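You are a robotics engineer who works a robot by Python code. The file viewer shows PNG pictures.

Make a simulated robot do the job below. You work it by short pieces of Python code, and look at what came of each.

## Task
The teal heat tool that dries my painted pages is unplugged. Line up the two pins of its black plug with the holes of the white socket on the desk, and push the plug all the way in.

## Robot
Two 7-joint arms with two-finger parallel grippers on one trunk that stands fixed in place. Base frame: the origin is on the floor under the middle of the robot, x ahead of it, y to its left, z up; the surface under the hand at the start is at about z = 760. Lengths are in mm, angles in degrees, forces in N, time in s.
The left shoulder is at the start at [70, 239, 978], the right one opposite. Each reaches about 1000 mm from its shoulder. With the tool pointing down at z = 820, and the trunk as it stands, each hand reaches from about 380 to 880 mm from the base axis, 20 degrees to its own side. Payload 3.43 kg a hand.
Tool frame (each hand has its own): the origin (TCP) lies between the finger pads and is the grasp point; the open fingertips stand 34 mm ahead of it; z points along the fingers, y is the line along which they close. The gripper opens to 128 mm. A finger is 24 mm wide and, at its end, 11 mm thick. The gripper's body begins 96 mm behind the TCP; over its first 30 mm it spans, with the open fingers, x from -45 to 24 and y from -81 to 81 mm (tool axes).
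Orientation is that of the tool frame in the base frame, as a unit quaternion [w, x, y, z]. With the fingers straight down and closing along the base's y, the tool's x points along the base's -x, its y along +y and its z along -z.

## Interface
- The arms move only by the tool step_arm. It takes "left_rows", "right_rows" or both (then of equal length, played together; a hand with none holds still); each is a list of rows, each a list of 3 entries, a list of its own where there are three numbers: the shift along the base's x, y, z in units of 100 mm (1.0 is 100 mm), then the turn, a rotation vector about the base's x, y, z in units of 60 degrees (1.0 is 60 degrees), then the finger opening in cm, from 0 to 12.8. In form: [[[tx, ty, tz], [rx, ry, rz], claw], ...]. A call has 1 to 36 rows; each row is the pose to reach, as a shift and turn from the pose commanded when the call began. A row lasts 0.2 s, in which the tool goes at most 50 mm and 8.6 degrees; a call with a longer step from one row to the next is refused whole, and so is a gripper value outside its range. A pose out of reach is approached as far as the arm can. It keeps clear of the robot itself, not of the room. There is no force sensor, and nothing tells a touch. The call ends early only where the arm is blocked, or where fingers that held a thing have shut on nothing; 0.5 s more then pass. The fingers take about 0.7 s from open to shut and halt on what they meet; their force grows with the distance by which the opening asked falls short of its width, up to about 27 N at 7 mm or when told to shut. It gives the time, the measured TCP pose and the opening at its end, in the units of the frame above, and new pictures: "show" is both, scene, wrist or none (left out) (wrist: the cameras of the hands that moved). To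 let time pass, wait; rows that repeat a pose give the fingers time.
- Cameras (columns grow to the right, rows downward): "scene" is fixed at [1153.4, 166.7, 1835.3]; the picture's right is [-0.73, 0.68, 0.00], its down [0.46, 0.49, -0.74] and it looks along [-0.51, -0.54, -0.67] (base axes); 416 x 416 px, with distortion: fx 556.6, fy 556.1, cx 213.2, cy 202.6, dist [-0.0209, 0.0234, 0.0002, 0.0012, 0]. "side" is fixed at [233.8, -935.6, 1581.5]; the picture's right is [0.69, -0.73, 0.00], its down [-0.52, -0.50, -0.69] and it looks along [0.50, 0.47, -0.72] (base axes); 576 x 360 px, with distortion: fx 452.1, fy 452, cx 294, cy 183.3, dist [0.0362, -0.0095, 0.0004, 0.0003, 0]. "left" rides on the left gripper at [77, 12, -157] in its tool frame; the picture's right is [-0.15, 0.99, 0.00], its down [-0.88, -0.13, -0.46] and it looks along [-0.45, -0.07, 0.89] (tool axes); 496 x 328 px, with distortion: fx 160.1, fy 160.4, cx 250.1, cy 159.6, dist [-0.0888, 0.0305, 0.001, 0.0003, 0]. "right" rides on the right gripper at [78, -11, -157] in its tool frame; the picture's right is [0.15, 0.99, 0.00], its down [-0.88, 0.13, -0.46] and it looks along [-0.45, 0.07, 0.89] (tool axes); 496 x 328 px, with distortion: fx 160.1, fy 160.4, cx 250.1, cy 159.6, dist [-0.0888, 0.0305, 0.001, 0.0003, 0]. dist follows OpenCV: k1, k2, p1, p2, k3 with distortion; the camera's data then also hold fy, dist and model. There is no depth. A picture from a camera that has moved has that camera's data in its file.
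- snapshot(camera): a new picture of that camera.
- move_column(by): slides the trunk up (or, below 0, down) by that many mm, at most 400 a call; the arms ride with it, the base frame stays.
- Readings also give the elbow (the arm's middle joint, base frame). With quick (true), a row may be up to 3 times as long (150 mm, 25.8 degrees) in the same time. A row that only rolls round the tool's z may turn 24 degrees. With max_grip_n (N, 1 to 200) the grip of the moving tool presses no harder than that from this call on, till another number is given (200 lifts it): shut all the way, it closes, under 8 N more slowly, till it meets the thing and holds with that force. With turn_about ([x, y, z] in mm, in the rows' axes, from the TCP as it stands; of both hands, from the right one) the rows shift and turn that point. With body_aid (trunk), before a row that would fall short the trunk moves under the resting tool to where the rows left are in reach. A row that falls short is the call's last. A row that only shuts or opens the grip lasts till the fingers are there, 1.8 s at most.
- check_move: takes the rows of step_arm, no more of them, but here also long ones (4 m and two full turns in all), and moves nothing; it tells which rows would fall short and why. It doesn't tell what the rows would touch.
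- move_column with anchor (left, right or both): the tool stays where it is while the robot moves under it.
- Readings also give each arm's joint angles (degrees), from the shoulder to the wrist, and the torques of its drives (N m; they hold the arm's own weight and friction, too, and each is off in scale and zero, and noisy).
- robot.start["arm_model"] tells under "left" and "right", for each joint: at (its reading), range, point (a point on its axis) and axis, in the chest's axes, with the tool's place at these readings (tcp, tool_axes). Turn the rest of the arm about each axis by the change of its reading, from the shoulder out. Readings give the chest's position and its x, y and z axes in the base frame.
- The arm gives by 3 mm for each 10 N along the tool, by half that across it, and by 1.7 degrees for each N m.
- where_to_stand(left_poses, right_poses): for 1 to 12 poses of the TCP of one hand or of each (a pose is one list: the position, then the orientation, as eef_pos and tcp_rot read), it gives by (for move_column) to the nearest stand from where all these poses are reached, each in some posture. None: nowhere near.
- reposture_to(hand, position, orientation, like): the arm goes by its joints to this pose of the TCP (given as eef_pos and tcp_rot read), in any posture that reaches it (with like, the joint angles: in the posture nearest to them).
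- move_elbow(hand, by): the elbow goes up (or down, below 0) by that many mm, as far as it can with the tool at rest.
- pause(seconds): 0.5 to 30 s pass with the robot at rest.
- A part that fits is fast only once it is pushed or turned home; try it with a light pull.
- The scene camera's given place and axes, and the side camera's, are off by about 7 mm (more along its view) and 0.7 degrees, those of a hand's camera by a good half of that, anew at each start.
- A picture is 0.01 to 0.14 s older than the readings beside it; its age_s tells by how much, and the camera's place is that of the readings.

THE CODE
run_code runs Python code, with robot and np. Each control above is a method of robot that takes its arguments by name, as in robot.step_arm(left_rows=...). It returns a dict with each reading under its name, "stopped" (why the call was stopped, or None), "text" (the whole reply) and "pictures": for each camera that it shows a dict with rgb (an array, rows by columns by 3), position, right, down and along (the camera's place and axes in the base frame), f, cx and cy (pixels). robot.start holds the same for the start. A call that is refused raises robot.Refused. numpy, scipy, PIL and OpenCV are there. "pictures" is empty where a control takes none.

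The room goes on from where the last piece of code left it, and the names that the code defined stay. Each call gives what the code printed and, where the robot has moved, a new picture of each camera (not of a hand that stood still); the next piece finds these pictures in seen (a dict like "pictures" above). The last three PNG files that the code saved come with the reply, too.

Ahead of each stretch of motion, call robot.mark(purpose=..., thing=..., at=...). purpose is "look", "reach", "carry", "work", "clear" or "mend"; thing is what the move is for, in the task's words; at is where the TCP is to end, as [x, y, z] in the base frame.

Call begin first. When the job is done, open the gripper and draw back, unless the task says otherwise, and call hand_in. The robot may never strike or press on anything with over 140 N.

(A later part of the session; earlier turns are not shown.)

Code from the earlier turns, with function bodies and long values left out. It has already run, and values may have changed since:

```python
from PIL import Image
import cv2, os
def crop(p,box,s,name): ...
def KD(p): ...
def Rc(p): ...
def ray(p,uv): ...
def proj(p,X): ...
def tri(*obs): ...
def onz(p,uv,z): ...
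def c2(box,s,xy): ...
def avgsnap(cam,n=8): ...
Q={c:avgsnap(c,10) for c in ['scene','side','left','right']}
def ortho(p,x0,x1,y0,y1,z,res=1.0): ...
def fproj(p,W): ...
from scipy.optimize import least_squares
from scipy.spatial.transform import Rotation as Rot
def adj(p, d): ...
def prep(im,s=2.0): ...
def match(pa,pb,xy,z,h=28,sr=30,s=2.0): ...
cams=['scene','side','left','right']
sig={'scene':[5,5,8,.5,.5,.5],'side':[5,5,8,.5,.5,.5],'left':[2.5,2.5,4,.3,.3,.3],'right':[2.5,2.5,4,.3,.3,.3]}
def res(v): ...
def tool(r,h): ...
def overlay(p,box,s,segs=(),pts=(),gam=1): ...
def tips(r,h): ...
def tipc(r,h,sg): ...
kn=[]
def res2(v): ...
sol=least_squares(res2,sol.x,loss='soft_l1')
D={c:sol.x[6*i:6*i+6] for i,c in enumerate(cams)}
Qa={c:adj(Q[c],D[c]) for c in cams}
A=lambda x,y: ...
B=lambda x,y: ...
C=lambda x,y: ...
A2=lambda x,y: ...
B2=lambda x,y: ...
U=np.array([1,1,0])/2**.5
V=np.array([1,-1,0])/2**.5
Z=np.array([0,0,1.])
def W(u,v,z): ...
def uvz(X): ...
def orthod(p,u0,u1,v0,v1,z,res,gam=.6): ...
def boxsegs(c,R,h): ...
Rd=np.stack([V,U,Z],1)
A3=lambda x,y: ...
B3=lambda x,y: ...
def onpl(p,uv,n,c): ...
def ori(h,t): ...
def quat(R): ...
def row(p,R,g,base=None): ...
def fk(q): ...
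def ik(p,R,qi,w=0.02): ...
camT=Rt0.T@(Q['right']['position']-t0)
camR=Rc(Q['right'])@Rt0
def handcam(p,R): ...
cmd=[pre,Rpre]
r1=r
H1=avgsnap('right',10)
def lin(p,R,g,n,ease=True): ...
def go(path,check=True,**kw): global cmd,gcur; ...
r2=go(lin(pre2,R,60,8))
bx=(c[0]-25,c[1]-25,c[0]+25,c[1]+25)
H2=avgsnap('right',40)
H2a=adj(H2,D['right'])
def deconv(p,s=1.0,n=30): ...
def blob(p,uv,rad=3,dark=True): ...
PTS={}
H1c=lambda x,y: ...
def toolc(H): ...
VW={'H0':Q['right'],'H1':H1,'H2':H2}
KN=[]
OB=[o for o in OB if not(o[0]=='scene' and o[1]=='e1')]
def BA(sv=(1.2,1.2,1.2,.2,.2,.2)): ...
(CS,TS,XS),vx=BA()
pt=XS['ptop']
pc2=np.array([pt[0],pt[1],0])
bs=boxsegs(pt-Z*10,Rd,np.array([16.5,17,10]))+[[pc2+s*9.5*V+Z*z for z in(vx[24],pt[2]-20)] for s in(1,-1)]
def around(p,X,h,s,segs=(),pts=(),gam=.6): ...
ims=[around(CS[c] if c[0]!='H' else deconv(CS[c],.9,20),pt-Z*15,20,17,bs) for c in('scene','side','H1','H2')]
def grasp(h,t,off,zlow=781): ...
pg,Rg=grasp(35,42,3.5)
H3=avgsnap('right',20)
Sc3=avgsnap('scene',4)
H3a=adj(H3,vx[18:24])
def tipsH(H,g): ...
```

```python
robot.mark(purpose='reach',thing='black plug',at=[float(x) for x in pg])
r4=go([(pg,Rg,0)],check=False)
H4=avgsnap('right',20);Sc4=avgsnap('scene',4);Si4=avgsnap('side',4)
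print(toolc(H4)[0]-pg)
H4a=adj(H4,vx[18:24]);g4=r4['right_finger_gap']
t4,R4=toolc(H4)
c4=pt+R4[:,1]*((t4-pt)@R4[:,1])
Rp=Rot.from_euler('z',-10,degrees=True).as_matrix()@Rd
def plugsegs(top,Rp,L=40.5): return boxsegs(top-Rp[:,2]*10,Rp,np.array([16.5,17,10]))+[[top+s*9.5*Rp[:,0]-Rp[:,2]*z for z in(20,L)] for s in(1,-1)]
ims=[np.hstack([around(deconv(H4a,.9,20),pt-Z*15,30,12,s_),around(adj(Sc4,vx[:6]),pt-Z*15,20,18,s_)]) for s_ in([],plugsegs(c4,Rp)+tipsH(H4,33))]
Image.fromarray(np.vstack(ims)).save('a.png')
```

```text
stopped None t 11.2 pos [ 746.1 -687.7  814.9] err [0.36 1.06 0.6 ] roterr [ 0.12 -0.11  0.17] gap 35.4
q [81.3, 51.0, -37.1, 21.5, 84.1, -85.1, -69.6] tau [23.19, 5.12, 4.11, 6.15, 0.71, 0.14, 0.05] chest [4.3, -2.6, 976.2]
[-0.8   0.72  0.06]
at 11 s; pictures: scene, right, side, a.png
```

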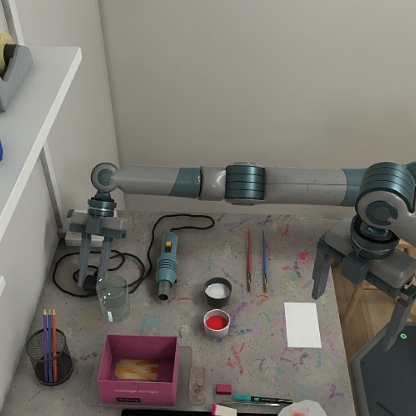

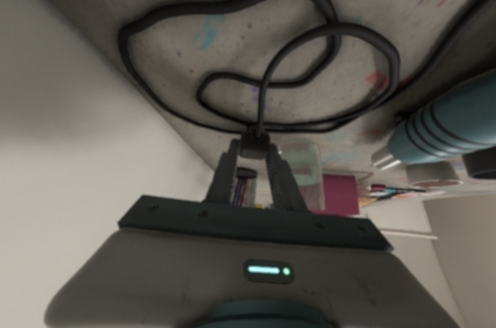

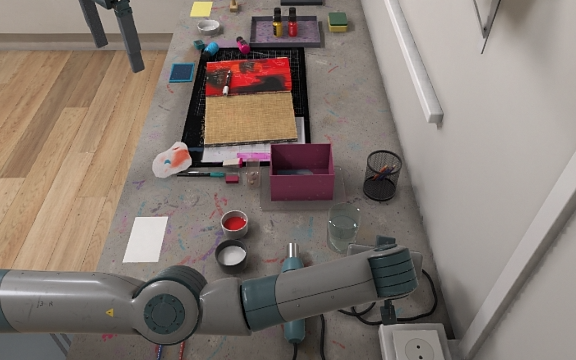

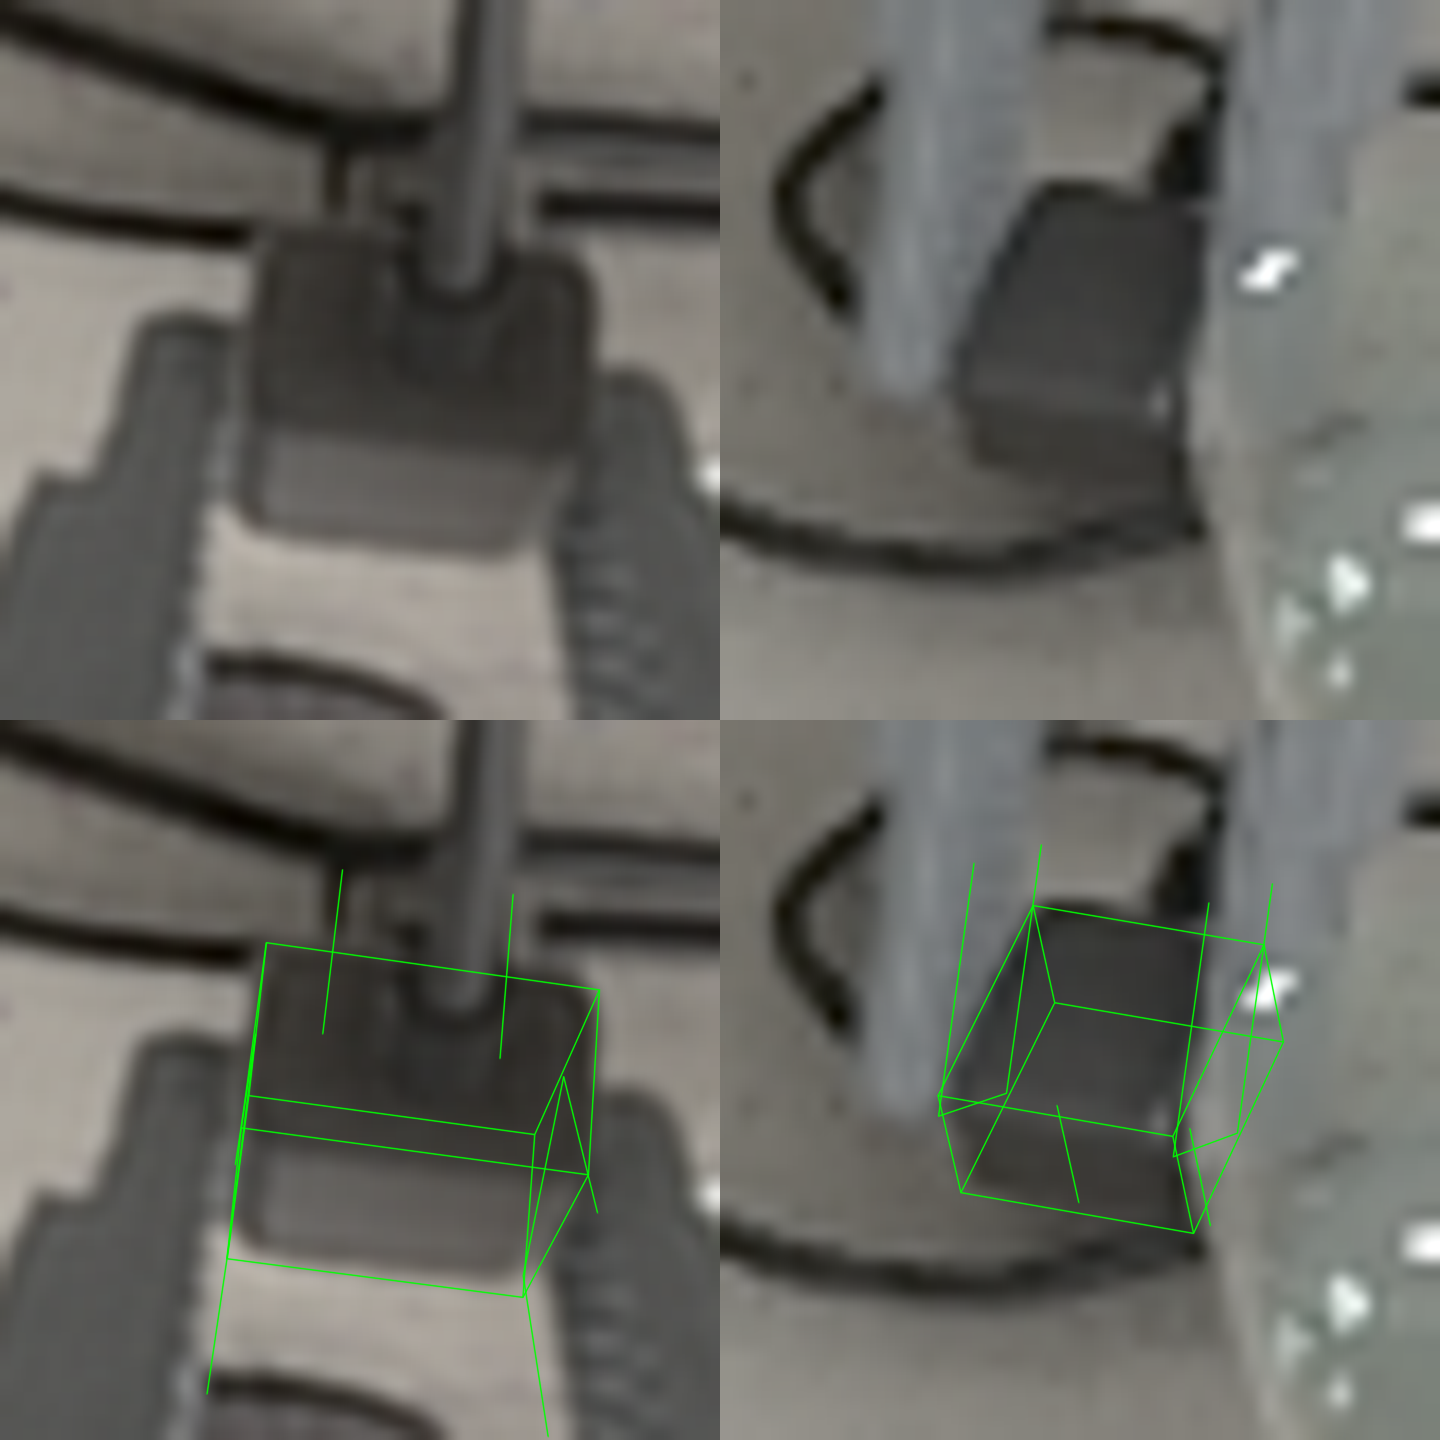

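```python
from scipy.interpolate import PchipInterpolator
tipT=R4.T@(c4-Z*40.5);print(tipT)
HC=(XS['h1']+XS['h2'])/2
tip0=pg+Rg@tipT
wp=np.array([[*tip0,35],[tip0[0]-4,tip0[1]-2,798,33],[715,-740,838,5],[655,-828,840,-34],[*(HC-V*4+Z*24),-45]])
sp=PchipInterpolator([0,3,8,13,16],wp)
path=[]
for k in range(1,17):
    w=sp(k);R=ori(w[3],42);path.append((w[:3]-R@tipT,R,0))
print(np.diff(sp(np.arange(17))[:,3]))
robot.mark(purpose='carry',thing='black plug',at=[float(x) for x in path[-1][0]])
r5=go(path)
H5=avgsnap('right',30);Sc5=avgsnap('scene',6);Si5=avgsnap('side',6);L5=avgsnap('left',20)
t5,R5=toolc(H5);print(t5-cmd[0])
H5a=adj(H5,vx[18:24])
RpT=R4.T@Rp;topT=R4.T@(c4-t4)
def ps(H): t,R=toolc(H);return plugsegs(t+R@topT,R@RpT)
hs=[XS['h1'],XS['h2']]
ims=[np.hstack([around(deconv(H5a,.9,20),HC+Z*30,35,10,s_,h_),around(adj(Sc5,vx[:6]),HC+Z*30,20,17.5,s_,h_)]) for s_,h_ in(([],[]),(ps(H5),hs))]
Image.fromarray(np.vstack(ims)).save('a.png')
ims=[np.hstack([around(deconv(adj(L5,vx[12:18]),.7,15),HC+Z*30,20,17.5,s_,h_),around(adj(Si5,vx[6:12]),HC+Z*50,25,14,s_,h_)]) for s_,h_ in(([],[]),(ps(H5),hs))]
Image.fromarray(np.vstack(ims)).save('b.png')
```

```text
[-677.38 -991.44 -411.75]
[-0.27 -0.71 -1.02 -2.58 -4.95 -6.45 -7.11 -6.91 -7.45 -8.64 -8.82 -7.97
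 -6.11 -4.53 -3.75 -2.72]
NOT RUN right hand would fall short: row 1, 2, 3, 4, 5, 6, 7, 8, 9, 10, 11, 12, 13, 14, 15, 16 (row 1: the arm is stretched; short by 260.0 mm and 0.0 degrees; no clear posture reaches the last pose from here; with body_aid the robot looks for a place from which the rows are in reach)
[-0.8   0.72  0.06]
Traceback (most recent call last):
  File "code22", line 20, in <module>
    ims=[np.hstack([around(deconv(H5a,.9,20),HC+Z*30,35,10,s_,h_),around(adj(Sc5,vx[:6]),HC+Z*30,20,17.5,s_,h_)]) for s_,h_ in(([],[]),(ps(H5),hs))]
                    ~~~~~~^^^^^^^^^^^^^^^^^^^^^^^^^^^^^^^^^^^^^^^
  File "code19", line 45, in around
    c=fproj(p,X)[0].round().astype(int);return overlay(p,(c[0]-h,c[1]-h,c[0]+h,c[1]+h),s,segs,pts,gam)
                                               ~~~~~~~^^^^^^^^^^^^^^^^^^^^^^^^^^^^^^^^^^^^^^^^^^^^^^^^
  File "code6", line 31, in overlay
    for X in pts: cv2.circle(im,tuple(np.round(f(X)[0]*16).astype(int)),40,(255,0,0),1,cv2.LINE_AA,4)
                  ~~~~~~~~~~^^^^^^^^^^^^^^^^^^^^^^^^^^^^^^^^^^^^^^^^^^^^^^^^^^^^^^^^^^^^^^^^^^^^^^^^^
cv2.error: OpenCV(4.12.0) :-1: error: (-5:Bad argument) in function 'circle'
> Overload resolution failed:
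>  - Can't parse 'center'. Sequence item with index 0 has a wrong type
>  - Can't parse 'center'. Sequence item with index 0 has a wrong type
at 11 s; pictures: scene, side
```

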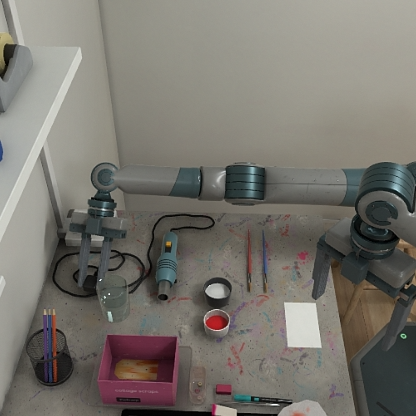

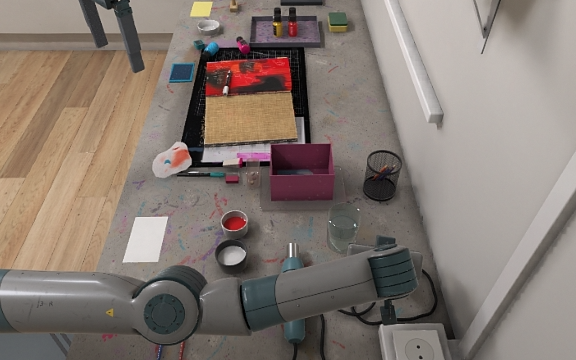

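```python
H4=H5
tipT=R4.T@(c4-Z*40.5-t4);print(tipT)
tip0=pg+Rg@tipT
wp=np.array([[*tip0,35],[tip0[0]-4,tip0[1]-2,798,32],[715,-740,838,3],[655,-828,840,-34],[*(HC-V*4+Z*24),-45]])
sp=PchipInterpolator([0,3,8,14,17],wp)
path=[]
for k in range(1,18):
    w=sp(k);R=ori(w[3],42);path.append((w[:3]-R@tipT,R,0))
print(np.diff(sp(np.arange(18))[:,3]),path[0][0],path[-1][0])
assert np.linalg.norm(tipT)<70
robot.mark(purpose='carry',thing='black plug',at=[float(x) for x in path[-1][0]])
r5=go(path)
assert r5
H5=avgsnap('right',30);Sc5=avgsnap('scene',6);Si5=avgsnap('side',6);L5=avgsnap('left',20)
t5,R5=toolc(H5);print(t5-cmd[0])
H5a=adj(H5,vx[18:24])
ims=[np.hstack([around(deconv(H5a,.9,20),HC+Z*30,35,10,s_,h_),around(adj(Sc5,vx[:6]),HC+Z*30,20,17.5,s_,h_)]) for s_,h_ in(([],[]),(ps(H5),hs))]
Image.fromarray(np.vstack(ims)).save('a.png')
ims=[np.hstack([around(deconv(adj(L5,vx[12:18]),.7,15),HC+Z*30,20,17.5,s_,h_),around(adj(Si5,vx[6:12]),HC+Z*50,25,14,s_,h_)]) for s_,h_ in(([],[]),(ps(H5),hs))]
Image.fromarray(np.vstack(ims)).save('b.png')
```

```text
[26.51  0.02 49.83]
[-0.42 -1.09 -1.49 -3.09 -5.41 -6.76 -7.15 -6.58 -6.27 -6.65 -6.71 -6.46
 -5.9  -5.02 -4.21 -3.67 -3.12] [ 745.12 -688.94  828.54] [ 625.56 -847.38  878.07]
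stopped None t 15.7 pos [ 625.  -845.8  876.7] err [-0.56  1.58 -1.37] roterr [-0.02 -0.   -0.23] gap 35.3
q [66.7, 75.2, -43.6, 70.9, 51.8, -75.1, 34.8] tau [16.9, 11.93, 10.16, 2.9, -0.55, 0.83, 0.05] chest [4.9, -3.2, 977.1]
[ 0.33  2.21 -0.43]
at 16 s; pictures: scene, right, side, a.png, b.png
```

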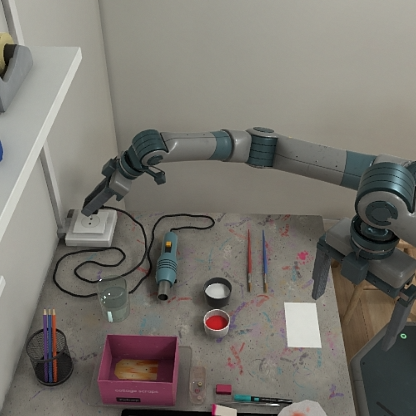

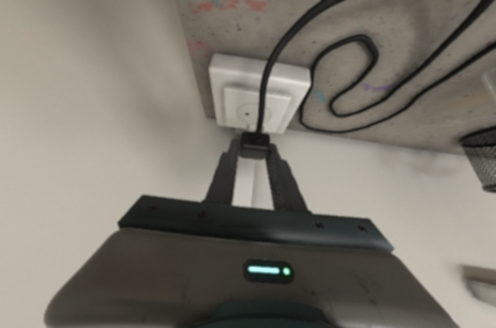

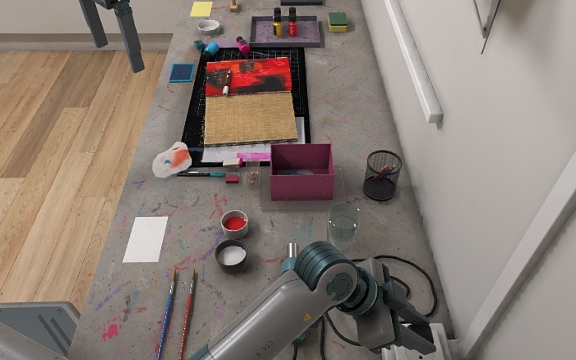

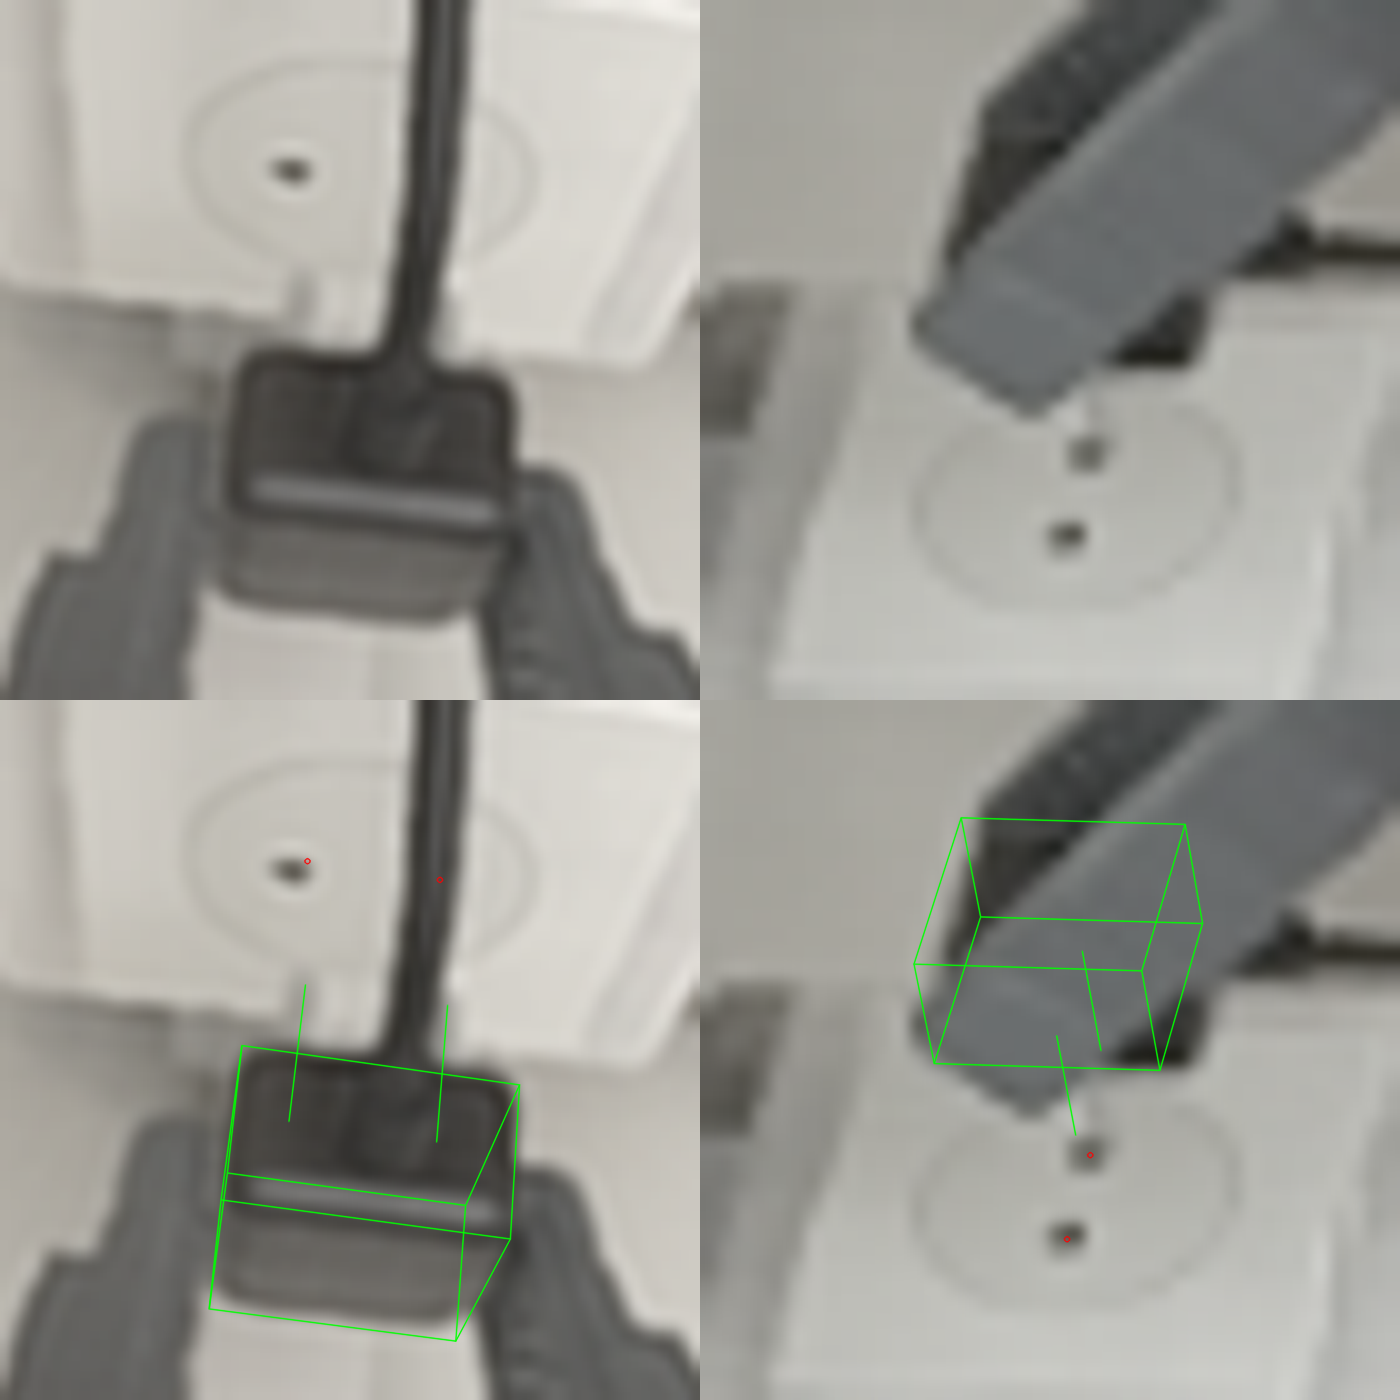

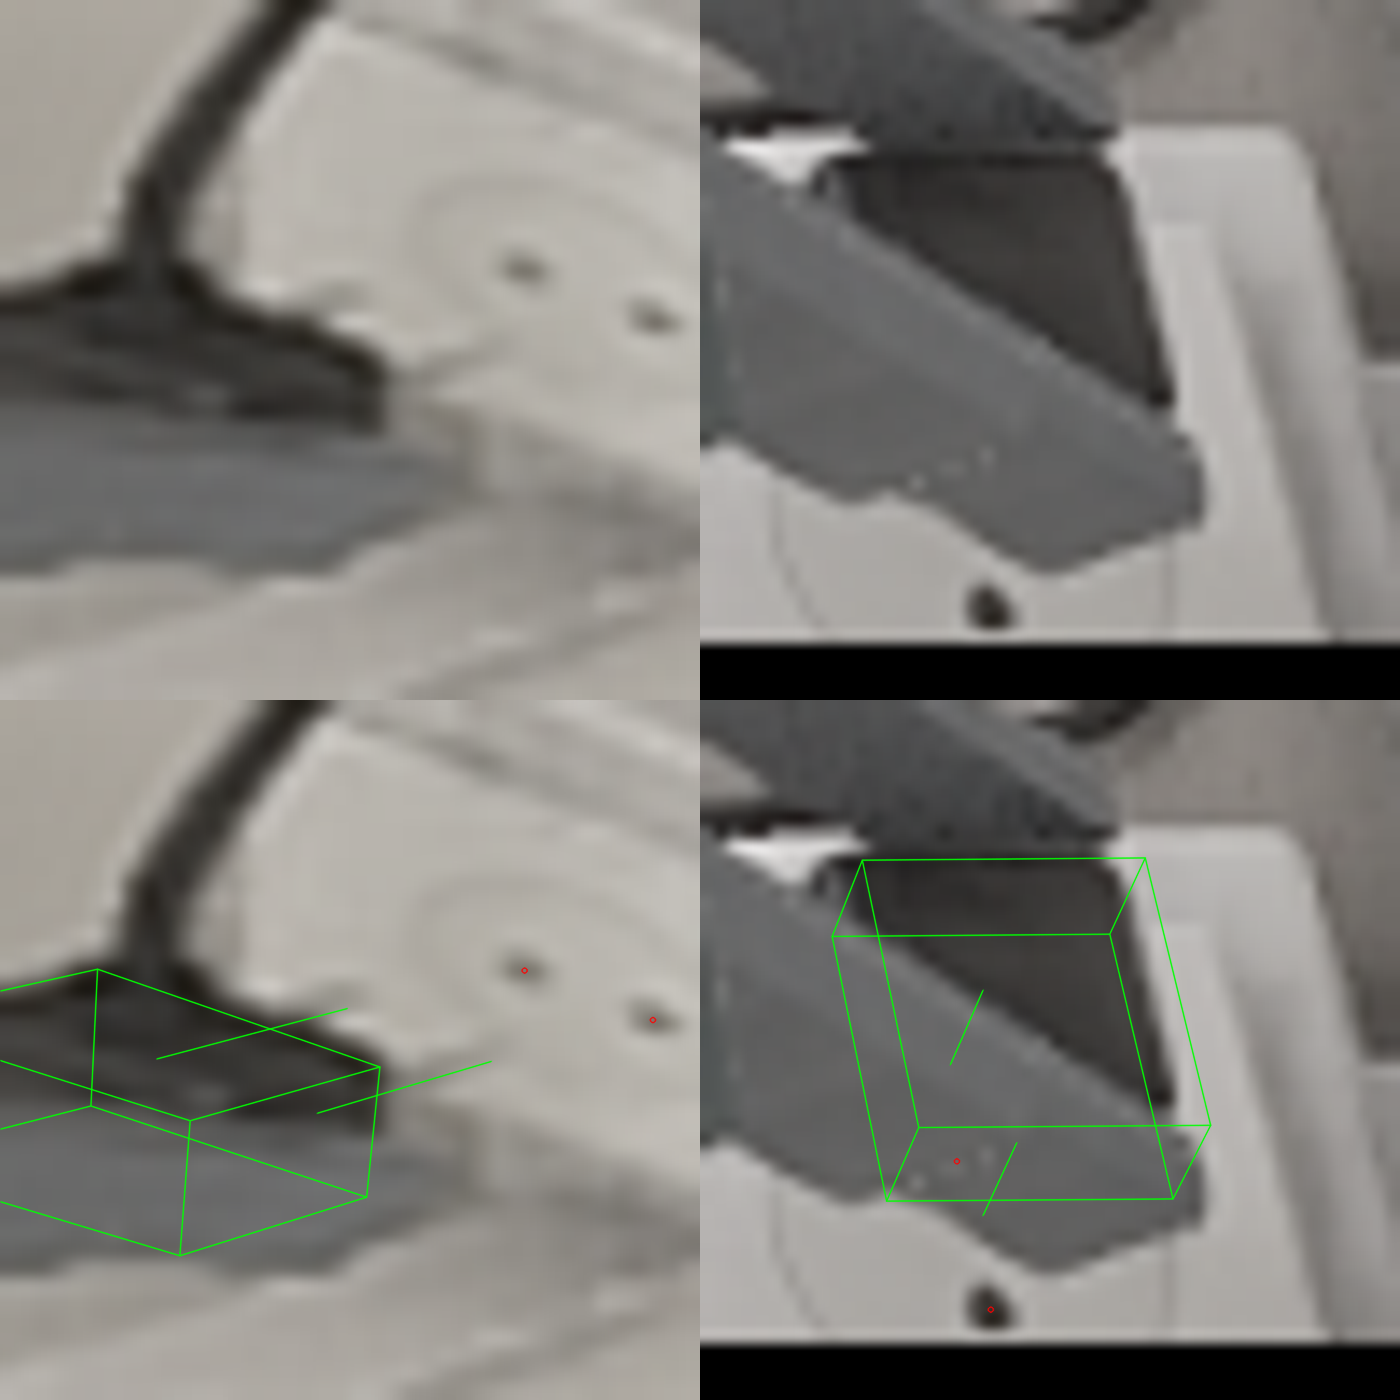

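```python
from scipy.ndimage import map_coordinates
VW['H3']=H3;VW['H5']=H5
OB.append(('H5','h2',blob(H5,fproj(H5a,XS['h2'])[0]+[-1.6,1],4),.12))
H5b=H5a
for k,(xy,ref,hv,h) in enumerate([((566,-741),'H1','H5',22),((696,-780),'H1','H5',12),((720,-710),'H2','H5',14),((696,-780),'H1','H3',12),((720,-710),'H2','H3',14),((535,-815),'scene','H5',28),((555,-868),'scene','H5',16)]):
    tgt={'H5':H5a,'H3':H3a}[hv]
    m,sc=match(CS[ref],tgt,xy,vx[24],h=h,sr=12,s=1.5);print(xy,ref,hv,None if m is None else np.array(m)-xy,sc)
    if m is not None and sc>.7:
        n=f'f{k}';PTS[n]=('desk',np.array([*xy,0.]));OB+=[(ref,n,fproj(CS[ref],[*xy,vx[24]])[0],.3),(hv,n,fproj(tgt,[*m,vx[24]])[0],.5)]
(CS,TS,XS),vx=BA(sv=(1.5,1.5,1.5,.2,.2,.2))
HC=(XS['h1']+XS['h2'])/2;hs=[XS['h1'],XS['h2']];print(uvz(HC),uvz(XS['h1']-XS['h2']))
u0,v0,z0=uvz(HC)
def withim(p,im): q=dict(p);q['rgb']=im['rgb'];q['rgbf']=im['rgbf'];return q
ims=[orthod(CS[c],u0-70,u0+70,v0-70,v0+70,z0,.2,1.5) for c in ('scene','side','H1','H5')]
for im in ims:
    cv2.circle(im,(350,350),125,(0,255,0),1);cv2.rectangle(im,(150,150),(550,550),(0,255,0),1)
    for s in(-1,1): cv2.circle(im,(350,350+int(s*47.5)),12,(255,0,0),1)
Image.fromarray(np.vstack([np.hstack(ims[:2]),np.hstack(ims[2:])])).save('a.png')
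```

```text
(566, -741) H1 H5 None 0
(696, -780) H1 H5 [-3.84 -4.23] 0.844444751739502
(720, -710) H2 H5 [-0.04 -6.2 ] 0.5160109996795654
(696, -780) H1 H3 [0.08 0.32] 0.8444065451622009
(720, -710) H2 H3 [ 1.47 -0.01] 0.9862833023071289
(535, -815) scene H5 [ 1.08 -2.71] 0.19735866785049438
(555, -868) scene H5 None 0
[[ 1.61 -3.26 14.56 -0.62 -0.21  0.11]
 [ 3.6  -4.28  1.71  0.1   0.22  0.49]
 [-0.78  2.72  1.98 -0.07  0.27 -0.18]
 [-1.55 -3.26 -2.8   0.12  0.13 -0.16]] zd 759.0560063235595
[[ 2.3   0.13 -0.03 -0.05 -0.17 -0.02]
 [-0.41 -0.87  0.36 -0.04  0.01  0.02]
 [-0.23 -0.71 -0.27  0.03 -0.02  0.03]
 [-0.52 -0.43 -0.25 -0.02  0.01  0.04]
 [-0.31  2.36  0.04  0.14 -0.07 -0.03]]
big [('scene', 'd13', array([ 0.3, -2.4])), ('left', 'd14', array([2.2, 0.6])), ('H1', 'ptop', array([-0.1,  2.1])), ('H5', 'f1', array([1.9, 2. ])), ('H0', 'H0', array([2.2, 0. ]))]
[-157.33 1059.68  799.36] [18.83 -0.2  -0.  ]
at 16 s; pictures: a.png
```

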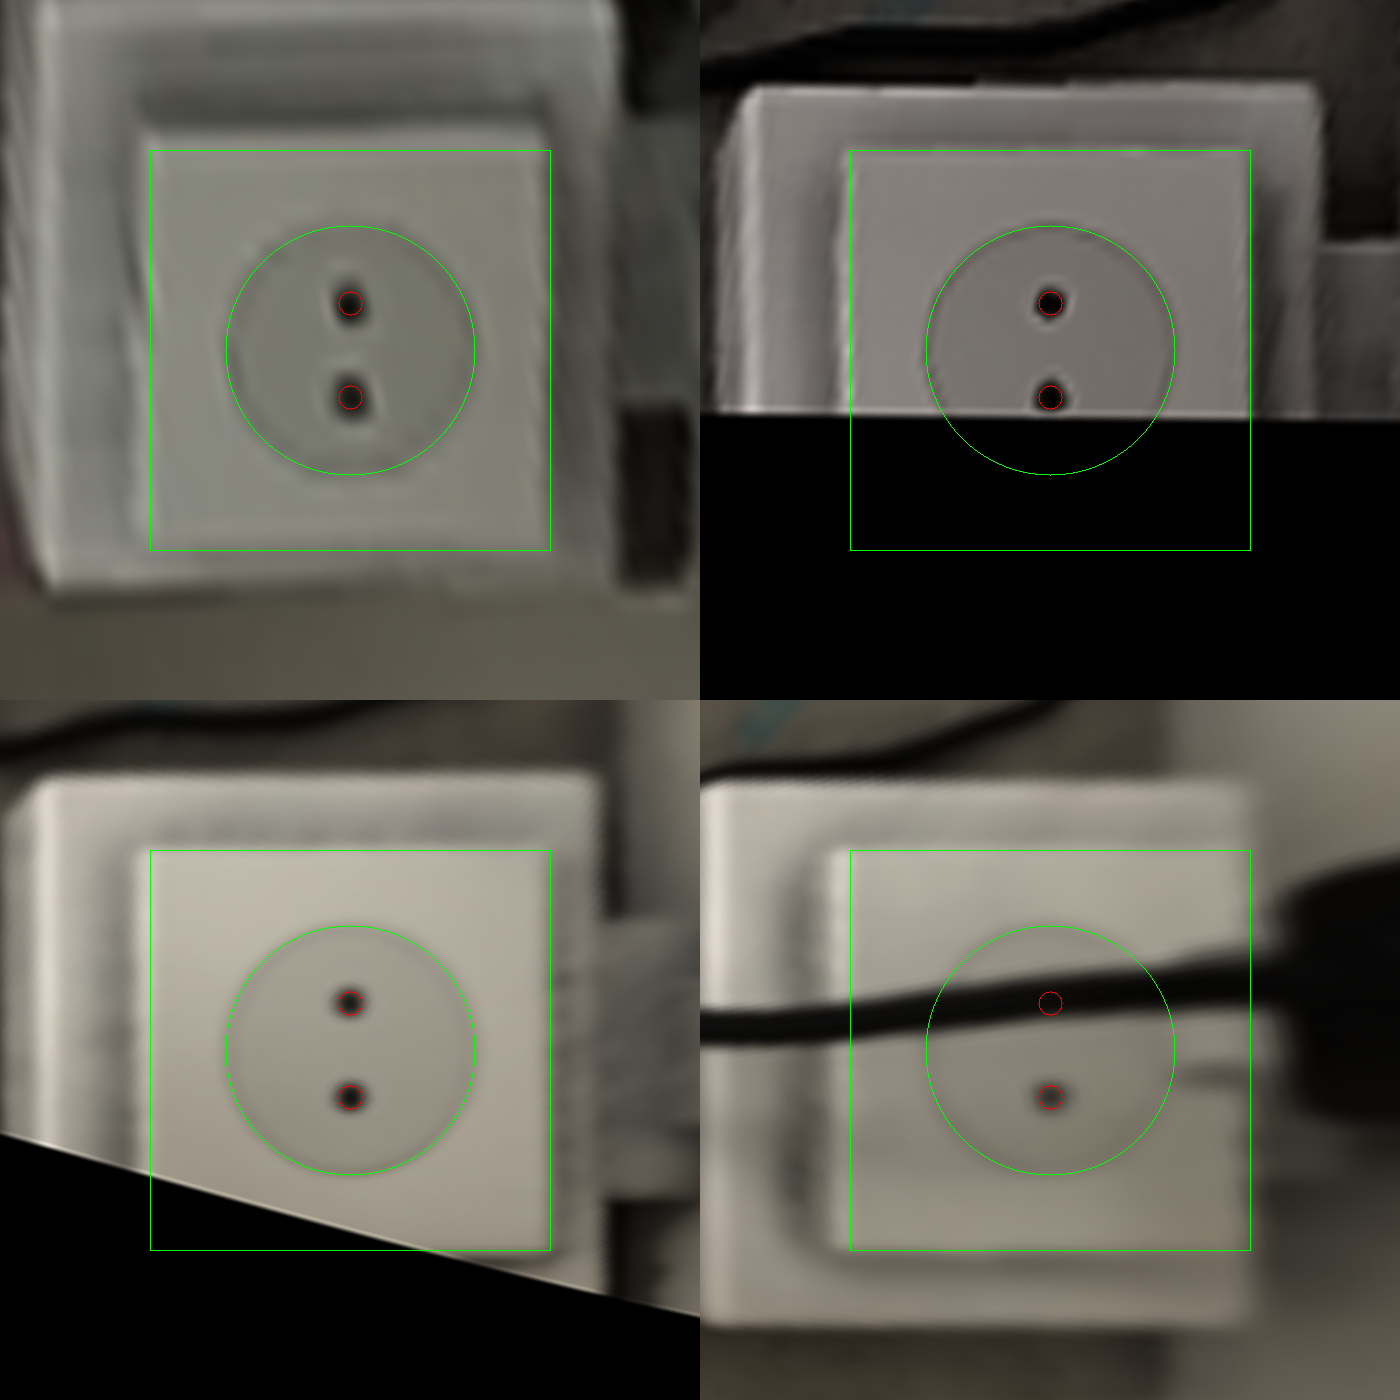

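```python
import itertools
cor=np.array(list(itertools.product((-1,1),repeat=3)),float)
i_=np.arange(400)+.5;ph=np.arccos(1-2*i_/400);th=np.pi*(1+5**.5)*i_
sph=np.stack([np.cos(th)*np.sin(ph),np.sin(th)*np.sin(ph),np.cos(ph)],1)
def silh(p,c,R,dm,step=1.0):
    pts=((cor*(dm[:3]-dm[3]))[:,None]+sph*dm[3]).reshape(-1,3)@R.T+c
    h=cv2.convexHull(fproj(p,pts).astype(np.float32))[:,0];h=np.vstack([h,h[:1]])
    L=np.r_[0,np.cumsum(np.linalg.norm(np.diff(h,axis=0),axis=1))]
    f=lambda s:np.stack([np.interp(s%L[-1],L,h[:,k]) for k in(0,1)],1)
    s=np.arange(0,L[-1],step);P=f(s);t=f(s+.4)-f(s-.4);n=np.stack([t[:,1],-t[:,0]],1);n/=np.linalg.norm(n,axis=1)[:,None]
    n*=np.sign(((P-P.mean(0))*n).sum(1))[:,None]
    return P,n
def edges(p,c,R,dm,lo,hi,w=2.0):
    P,n=silh(p,c,R,dm);g=p['rgbf'].mean(2);out=[]
    ts=np.arange(-5,5.01,.05)
    for a,b in zip(P,n):
        pr=map_coordinates(g,(a+ts[:,None]*b).T[::-1],order=3,mode='nearest')
        d=np.gradient(pr);d[np.abs(ts)>2]=-9;k=d.argmax()
        if abs(ts[k])>1.9: continue
        m=int(w/.05);i0,i1=pr[k-m],pr[k+m]
        if i0>lo or i1<hi: continue
        seg=pr[k-20:k+21];kk=np.abs(seg-(i0+i1)/2).argmin()+k-20
        out.append(a+ts[kk]*b)
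    return np.array(out)
def rays(p,E):
    K,D_=KD(p);n=cv2.undistortPointsIter(np.array(E,float)[:,None],K,D_,None,None,(3,100,1e-9))[:,0]
    d=np.c_[n,np.ones(len(n))]@Rc(p);return np.array(p['position']),d/np.linalg.norm(d,axis=1)[:,None]
def raydist(o,d,c,R,dm):
    t=(d@(c-o))[:,None]+np.arange(-30,30,.2)
    X=(o+d[:,None]*t[...,None]-c)@R
    q=np.abs(X)-(dm[:3]-dm[3])
    return (np.linalg.norm(np.maximum(q,0),axis=2)+np.minimum(q.max(2),0)).min(1)-dm[3]
VA={'scene':(CS['scene'],45,70,1.5,.6),'side':(CS['side'],55,85,1.5,.4),'H1':(deconv(CS['H1'],.9,10),62,95,2,.4),'H2':(deconv(CS['H2'],.9,10),70,110,2,.3),'H3':(deconv(CS['H3'],.9,10),80,115,2,.3)}
VB={'scene':(withim(CS['scene'],Sc5),55,110,1.5,.6),'side':(withim(CS['side'],Si5),45,100,1.5,.4),'left':(deconv(withim(CS['left'],L5),.7,10),40,110,1.5,.8),'H5':(deconv(CS['H5'],.9,10),65,120,2,.25)}
Rs0=Rot.from_euler('z',-90,degrees=True).as_matrix()@Rd
def poseA(x): return x[4:7],Rot.from_rotvec(np.radians(x[7:10])).as_matrix()@Rd
def poseB(x): return x[10:13],Rs0@Rot.from_rotvec(np.radians(x[13:16])).as_matrix()
x=np.r_[16.5,17,10,3,pt-Z*10,0,0,0,t5+R5@topT-Z*10-V*3+U*1,0,0,0]
for it in range(3):
    EA={k:edges(v[0],*poseA(x),x[:4],*v[1:4]) for k,v in VA.items()};EB={k:edges(v[0],*poseB(x),x[:4],*v[1:4]) for k,v in VB.items()}
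    RA={k:rays(VA[k][0],E) for k,E in EA.items() if len(E)};RB={k:rays(VB[k][0],E) for k,E in EB.items() if len(E)}
    f=lambda x:np.concatenate([raydist(*RA[k],*poseA(x),x[:4])/VA[k][4] for k in RA]+[raydist(*RB[k],*poseB(x),x[:4])/VB[k][4] for k in RB]+[x[7:10]/1,x[13:16]/4])
    s=least_squares(f,x,loss='cauchy',diff_step=None,x_scale=1.0);x=s.x
    print(x[:4],'A',uvz(x[4:7]),x[7:10],'B',uvz(x[10:13]-HC),x[13:16],np.std(s.fun))
print(np.sqrt(np.diag(np.linalg.inv(s.jac.T@s.jac))))
def showfit(p,c,R,dm,E,h,S_=460,extra=()):
    cc=fproj(p,c-Z*5)[0].round().astype(int);b=np.array([cc[0]-h,cc[1]-h,cc[0]+h,cc[1]+h]);s=S_/2/h
    pins=[[c+sg*9.5*R[:,0]-R[:,2]*z for z in(dm[2],PL)] for sg in(1,-1)]
    im=overlay(p,tuple(b),s,pins,extra,gam=.6);F=lambda P:np.round(((P-b[:2]+.5)*s-.5)*16).astype(np.int32)
    cv2.polylines(im,[F(silh(p,c,R,dm,.3)[0])],True,(0,255,0),1,cv2.LINE_AA,4)
    for e in E: cv2.circle(im,tuple(map(int,F(e))),24,(255,0,0),-1,cv2.LINE_AA,4)
    return cv2.resize(im,(S_,S_))
PL=x[6]-vx[24];print('centre to tip',PL)
ims=[showfit(VA[k][0],*poseA(x),x[:4],EA[k],20) for k in VA]
Image.fromarray(np.vstack([np.hstack(ims[:3]),np.hstack(ims[2:])])).save('a.png')
ims=[showfit(VB[k][0],*poseB(x),x[:4],EB[k],22 if k=='H5' else 18,700) for k in VB]
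Image.fromarray(np.vstack([np.hstack(ims[:2]),np.hstack(ims[2:])])).save('b.png')
c,R=poseB(x);print('tip-hole',uvz(c-R[:,2]*PL-HC))
```

```text
[17.29 19.65 11.01  5.8 ] A [  52.11 1021.18  790.76] [-0.34  0.24  1.23] B [ 3.52 -9.47 53.69] [ 0.22 -1.17  0.21] 1.1816121799078645
[17.27 19.63 11.1   5.73] A [  52.06 1021.25  790.61] [-0.09  0.16  1.59] B [ 3.52 -9.48 53.69] [-0.21 -1.13  0.34] 1.2128469135542685
[17.28 19.65 11.05  5.75] A [  52.09 1021.26  790.64] [-0.11  0.09  1.59] B [ 3.52 -9.48 53.69] [-0.04 -1.15  0.31] 1.2250679880171138
[0.14 0.16 0.37 0.34 0.14 0.12 0.33 0.58 0.61 0.5  0.16 0.13 0.11 1.63
 0.48 0.6 ]
centre to tip 31.586431895669193
tip-hole [ 2.88 -9.5  22.11]
at 16 s; pictures: a.png, b.png
```

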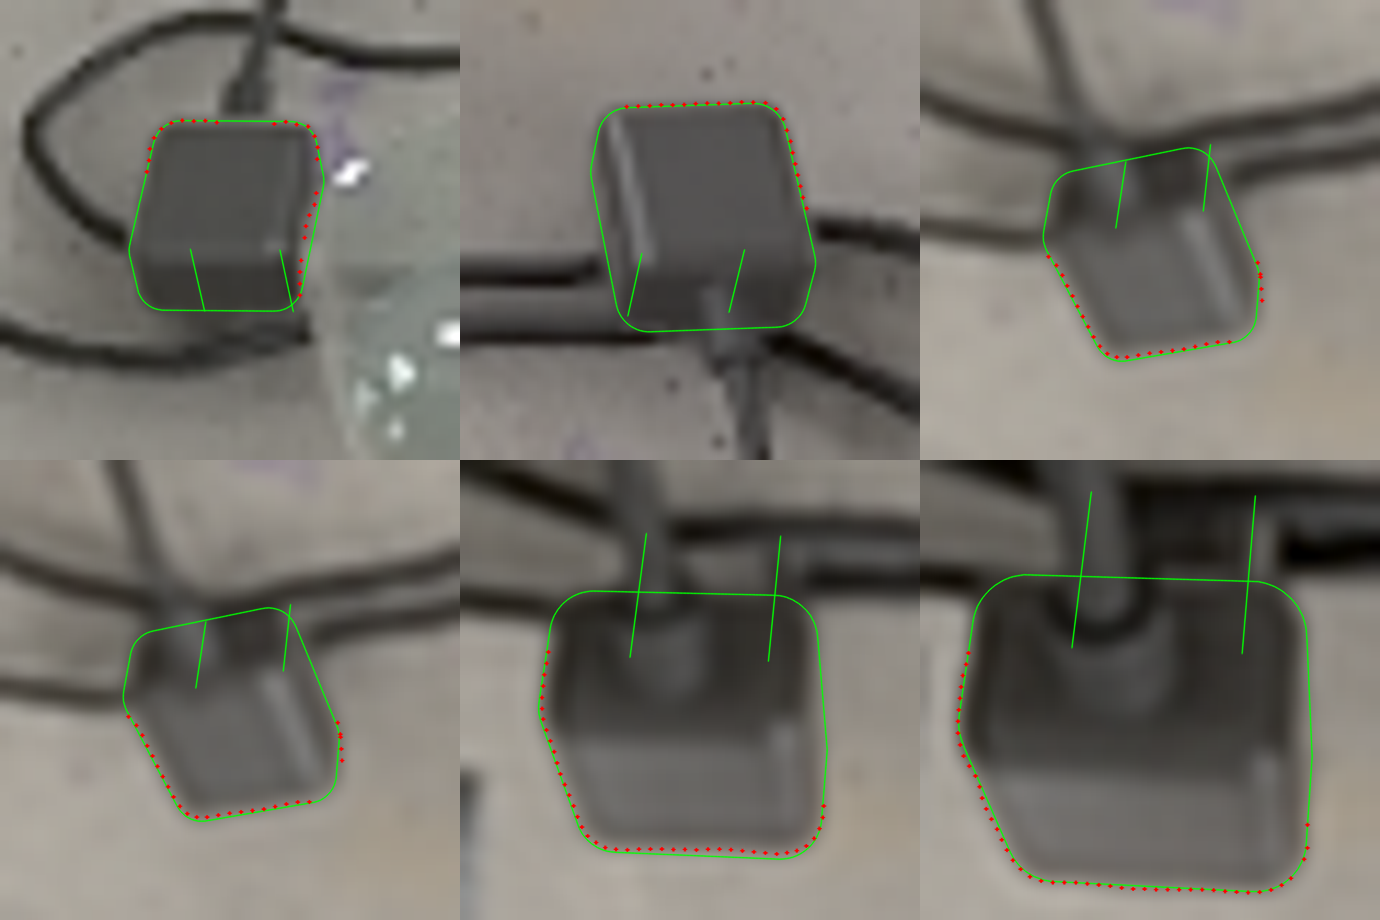

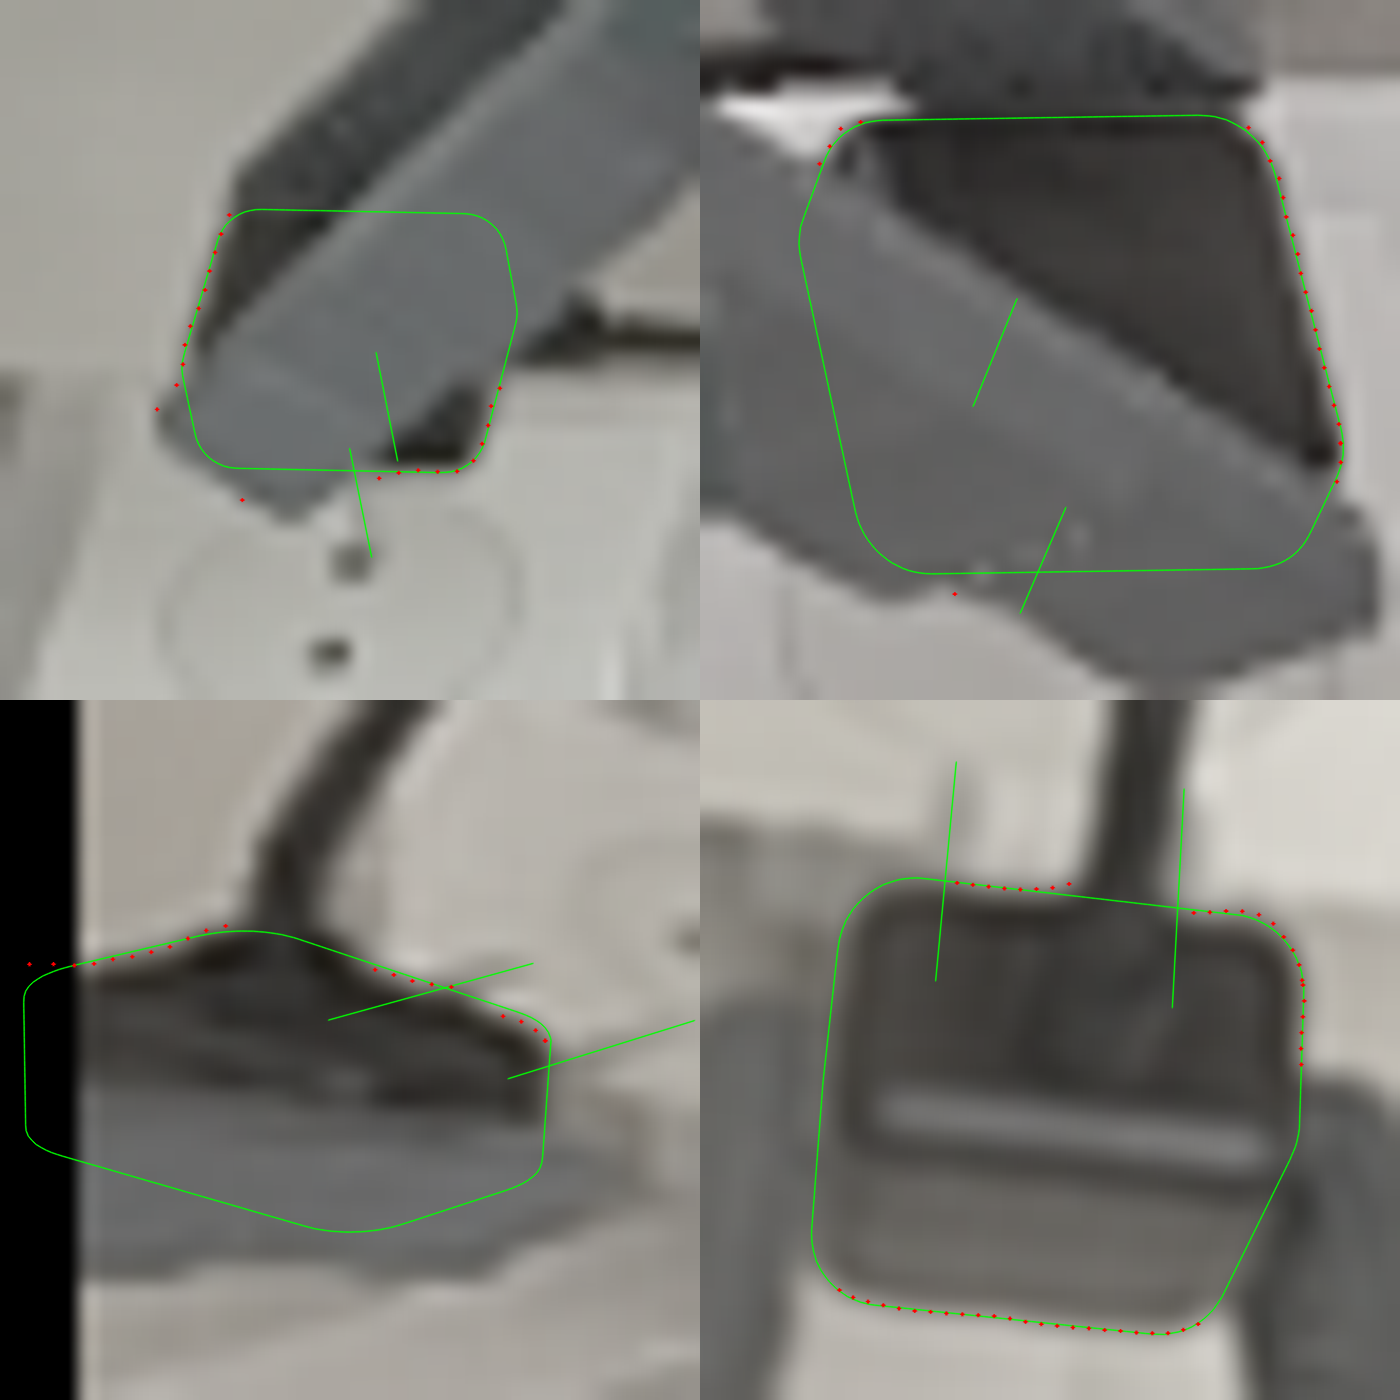

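```python
def diffim(p,a,b,k=3):
    A_=a['rgbf'];B_=b['rgbf'];c=fproj(p,HC+U*28)[0].round().astype(int)
    g=A_[c[1]-1:c[1]+2,c[0]-1:c[0]+2].mean((0,1))/B_[c[1]-1:c[1]+2,c[0]-1:c[0]+2].mean((0,1))
    q=dict(p);q['rgbf']=np.clip(128+k*(A_/g-B_),0,255);q['rgb']=q['rgbf'].astype(np.uint8);return q
def stretch(p,lo,hi):
    q=dict(p);q['rgbf']=np.clip((p['rgbf']-lo)/(hi-lo)*255,0,255);q['rgb']=q['rgbf'].astype(np.uint8);return q
def pinsegs(p,c,R,r=2.3):
    out=[]
    for sg in(1,-1):
        a=c+sg*9.5*R[:,0];n=np.cross(R[:,2],a-p['position']);n/=np.linalg.norm(n)
        out+=[[a+s*r*n-R[:,2]*z for z in(11,PL)] for s in(1,-1)]
        out.append([a-R[:,2]*PL+r*(np.cos(t)*R[:,0]+np.sin(t)*R[:,1]) for t in np.linspace(0,6.3,20)])
    return out
cB,RB_=poseB(x)
vs=[(diffim(CS['scene'],Sc5,Q['scene']),8),(diffim(CS['left'],L5,Q['left']),12),(stretch(deconv(CS['H5'],.9,20),100,210),15)]
Image.fromarray(np.vstack([np.hstack([around(p_,cB-Z*28+U*3,h,240/h,pinsegs(p_,cB,RB_) if o else [],gam=1) for p_,h in vs]) for o in(0,1)])).save('a.png')
b_=(228,112,282,166)
Image.fromarray(np.hstack([overlay(deconv(H4,.9,20),b_,13,gam=.55),overlay(deconv(H5,.9,20),b_,13,gam=.55)])).save('b.png')
```

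```text
at 16 s; pictures: a.png, b.png
```

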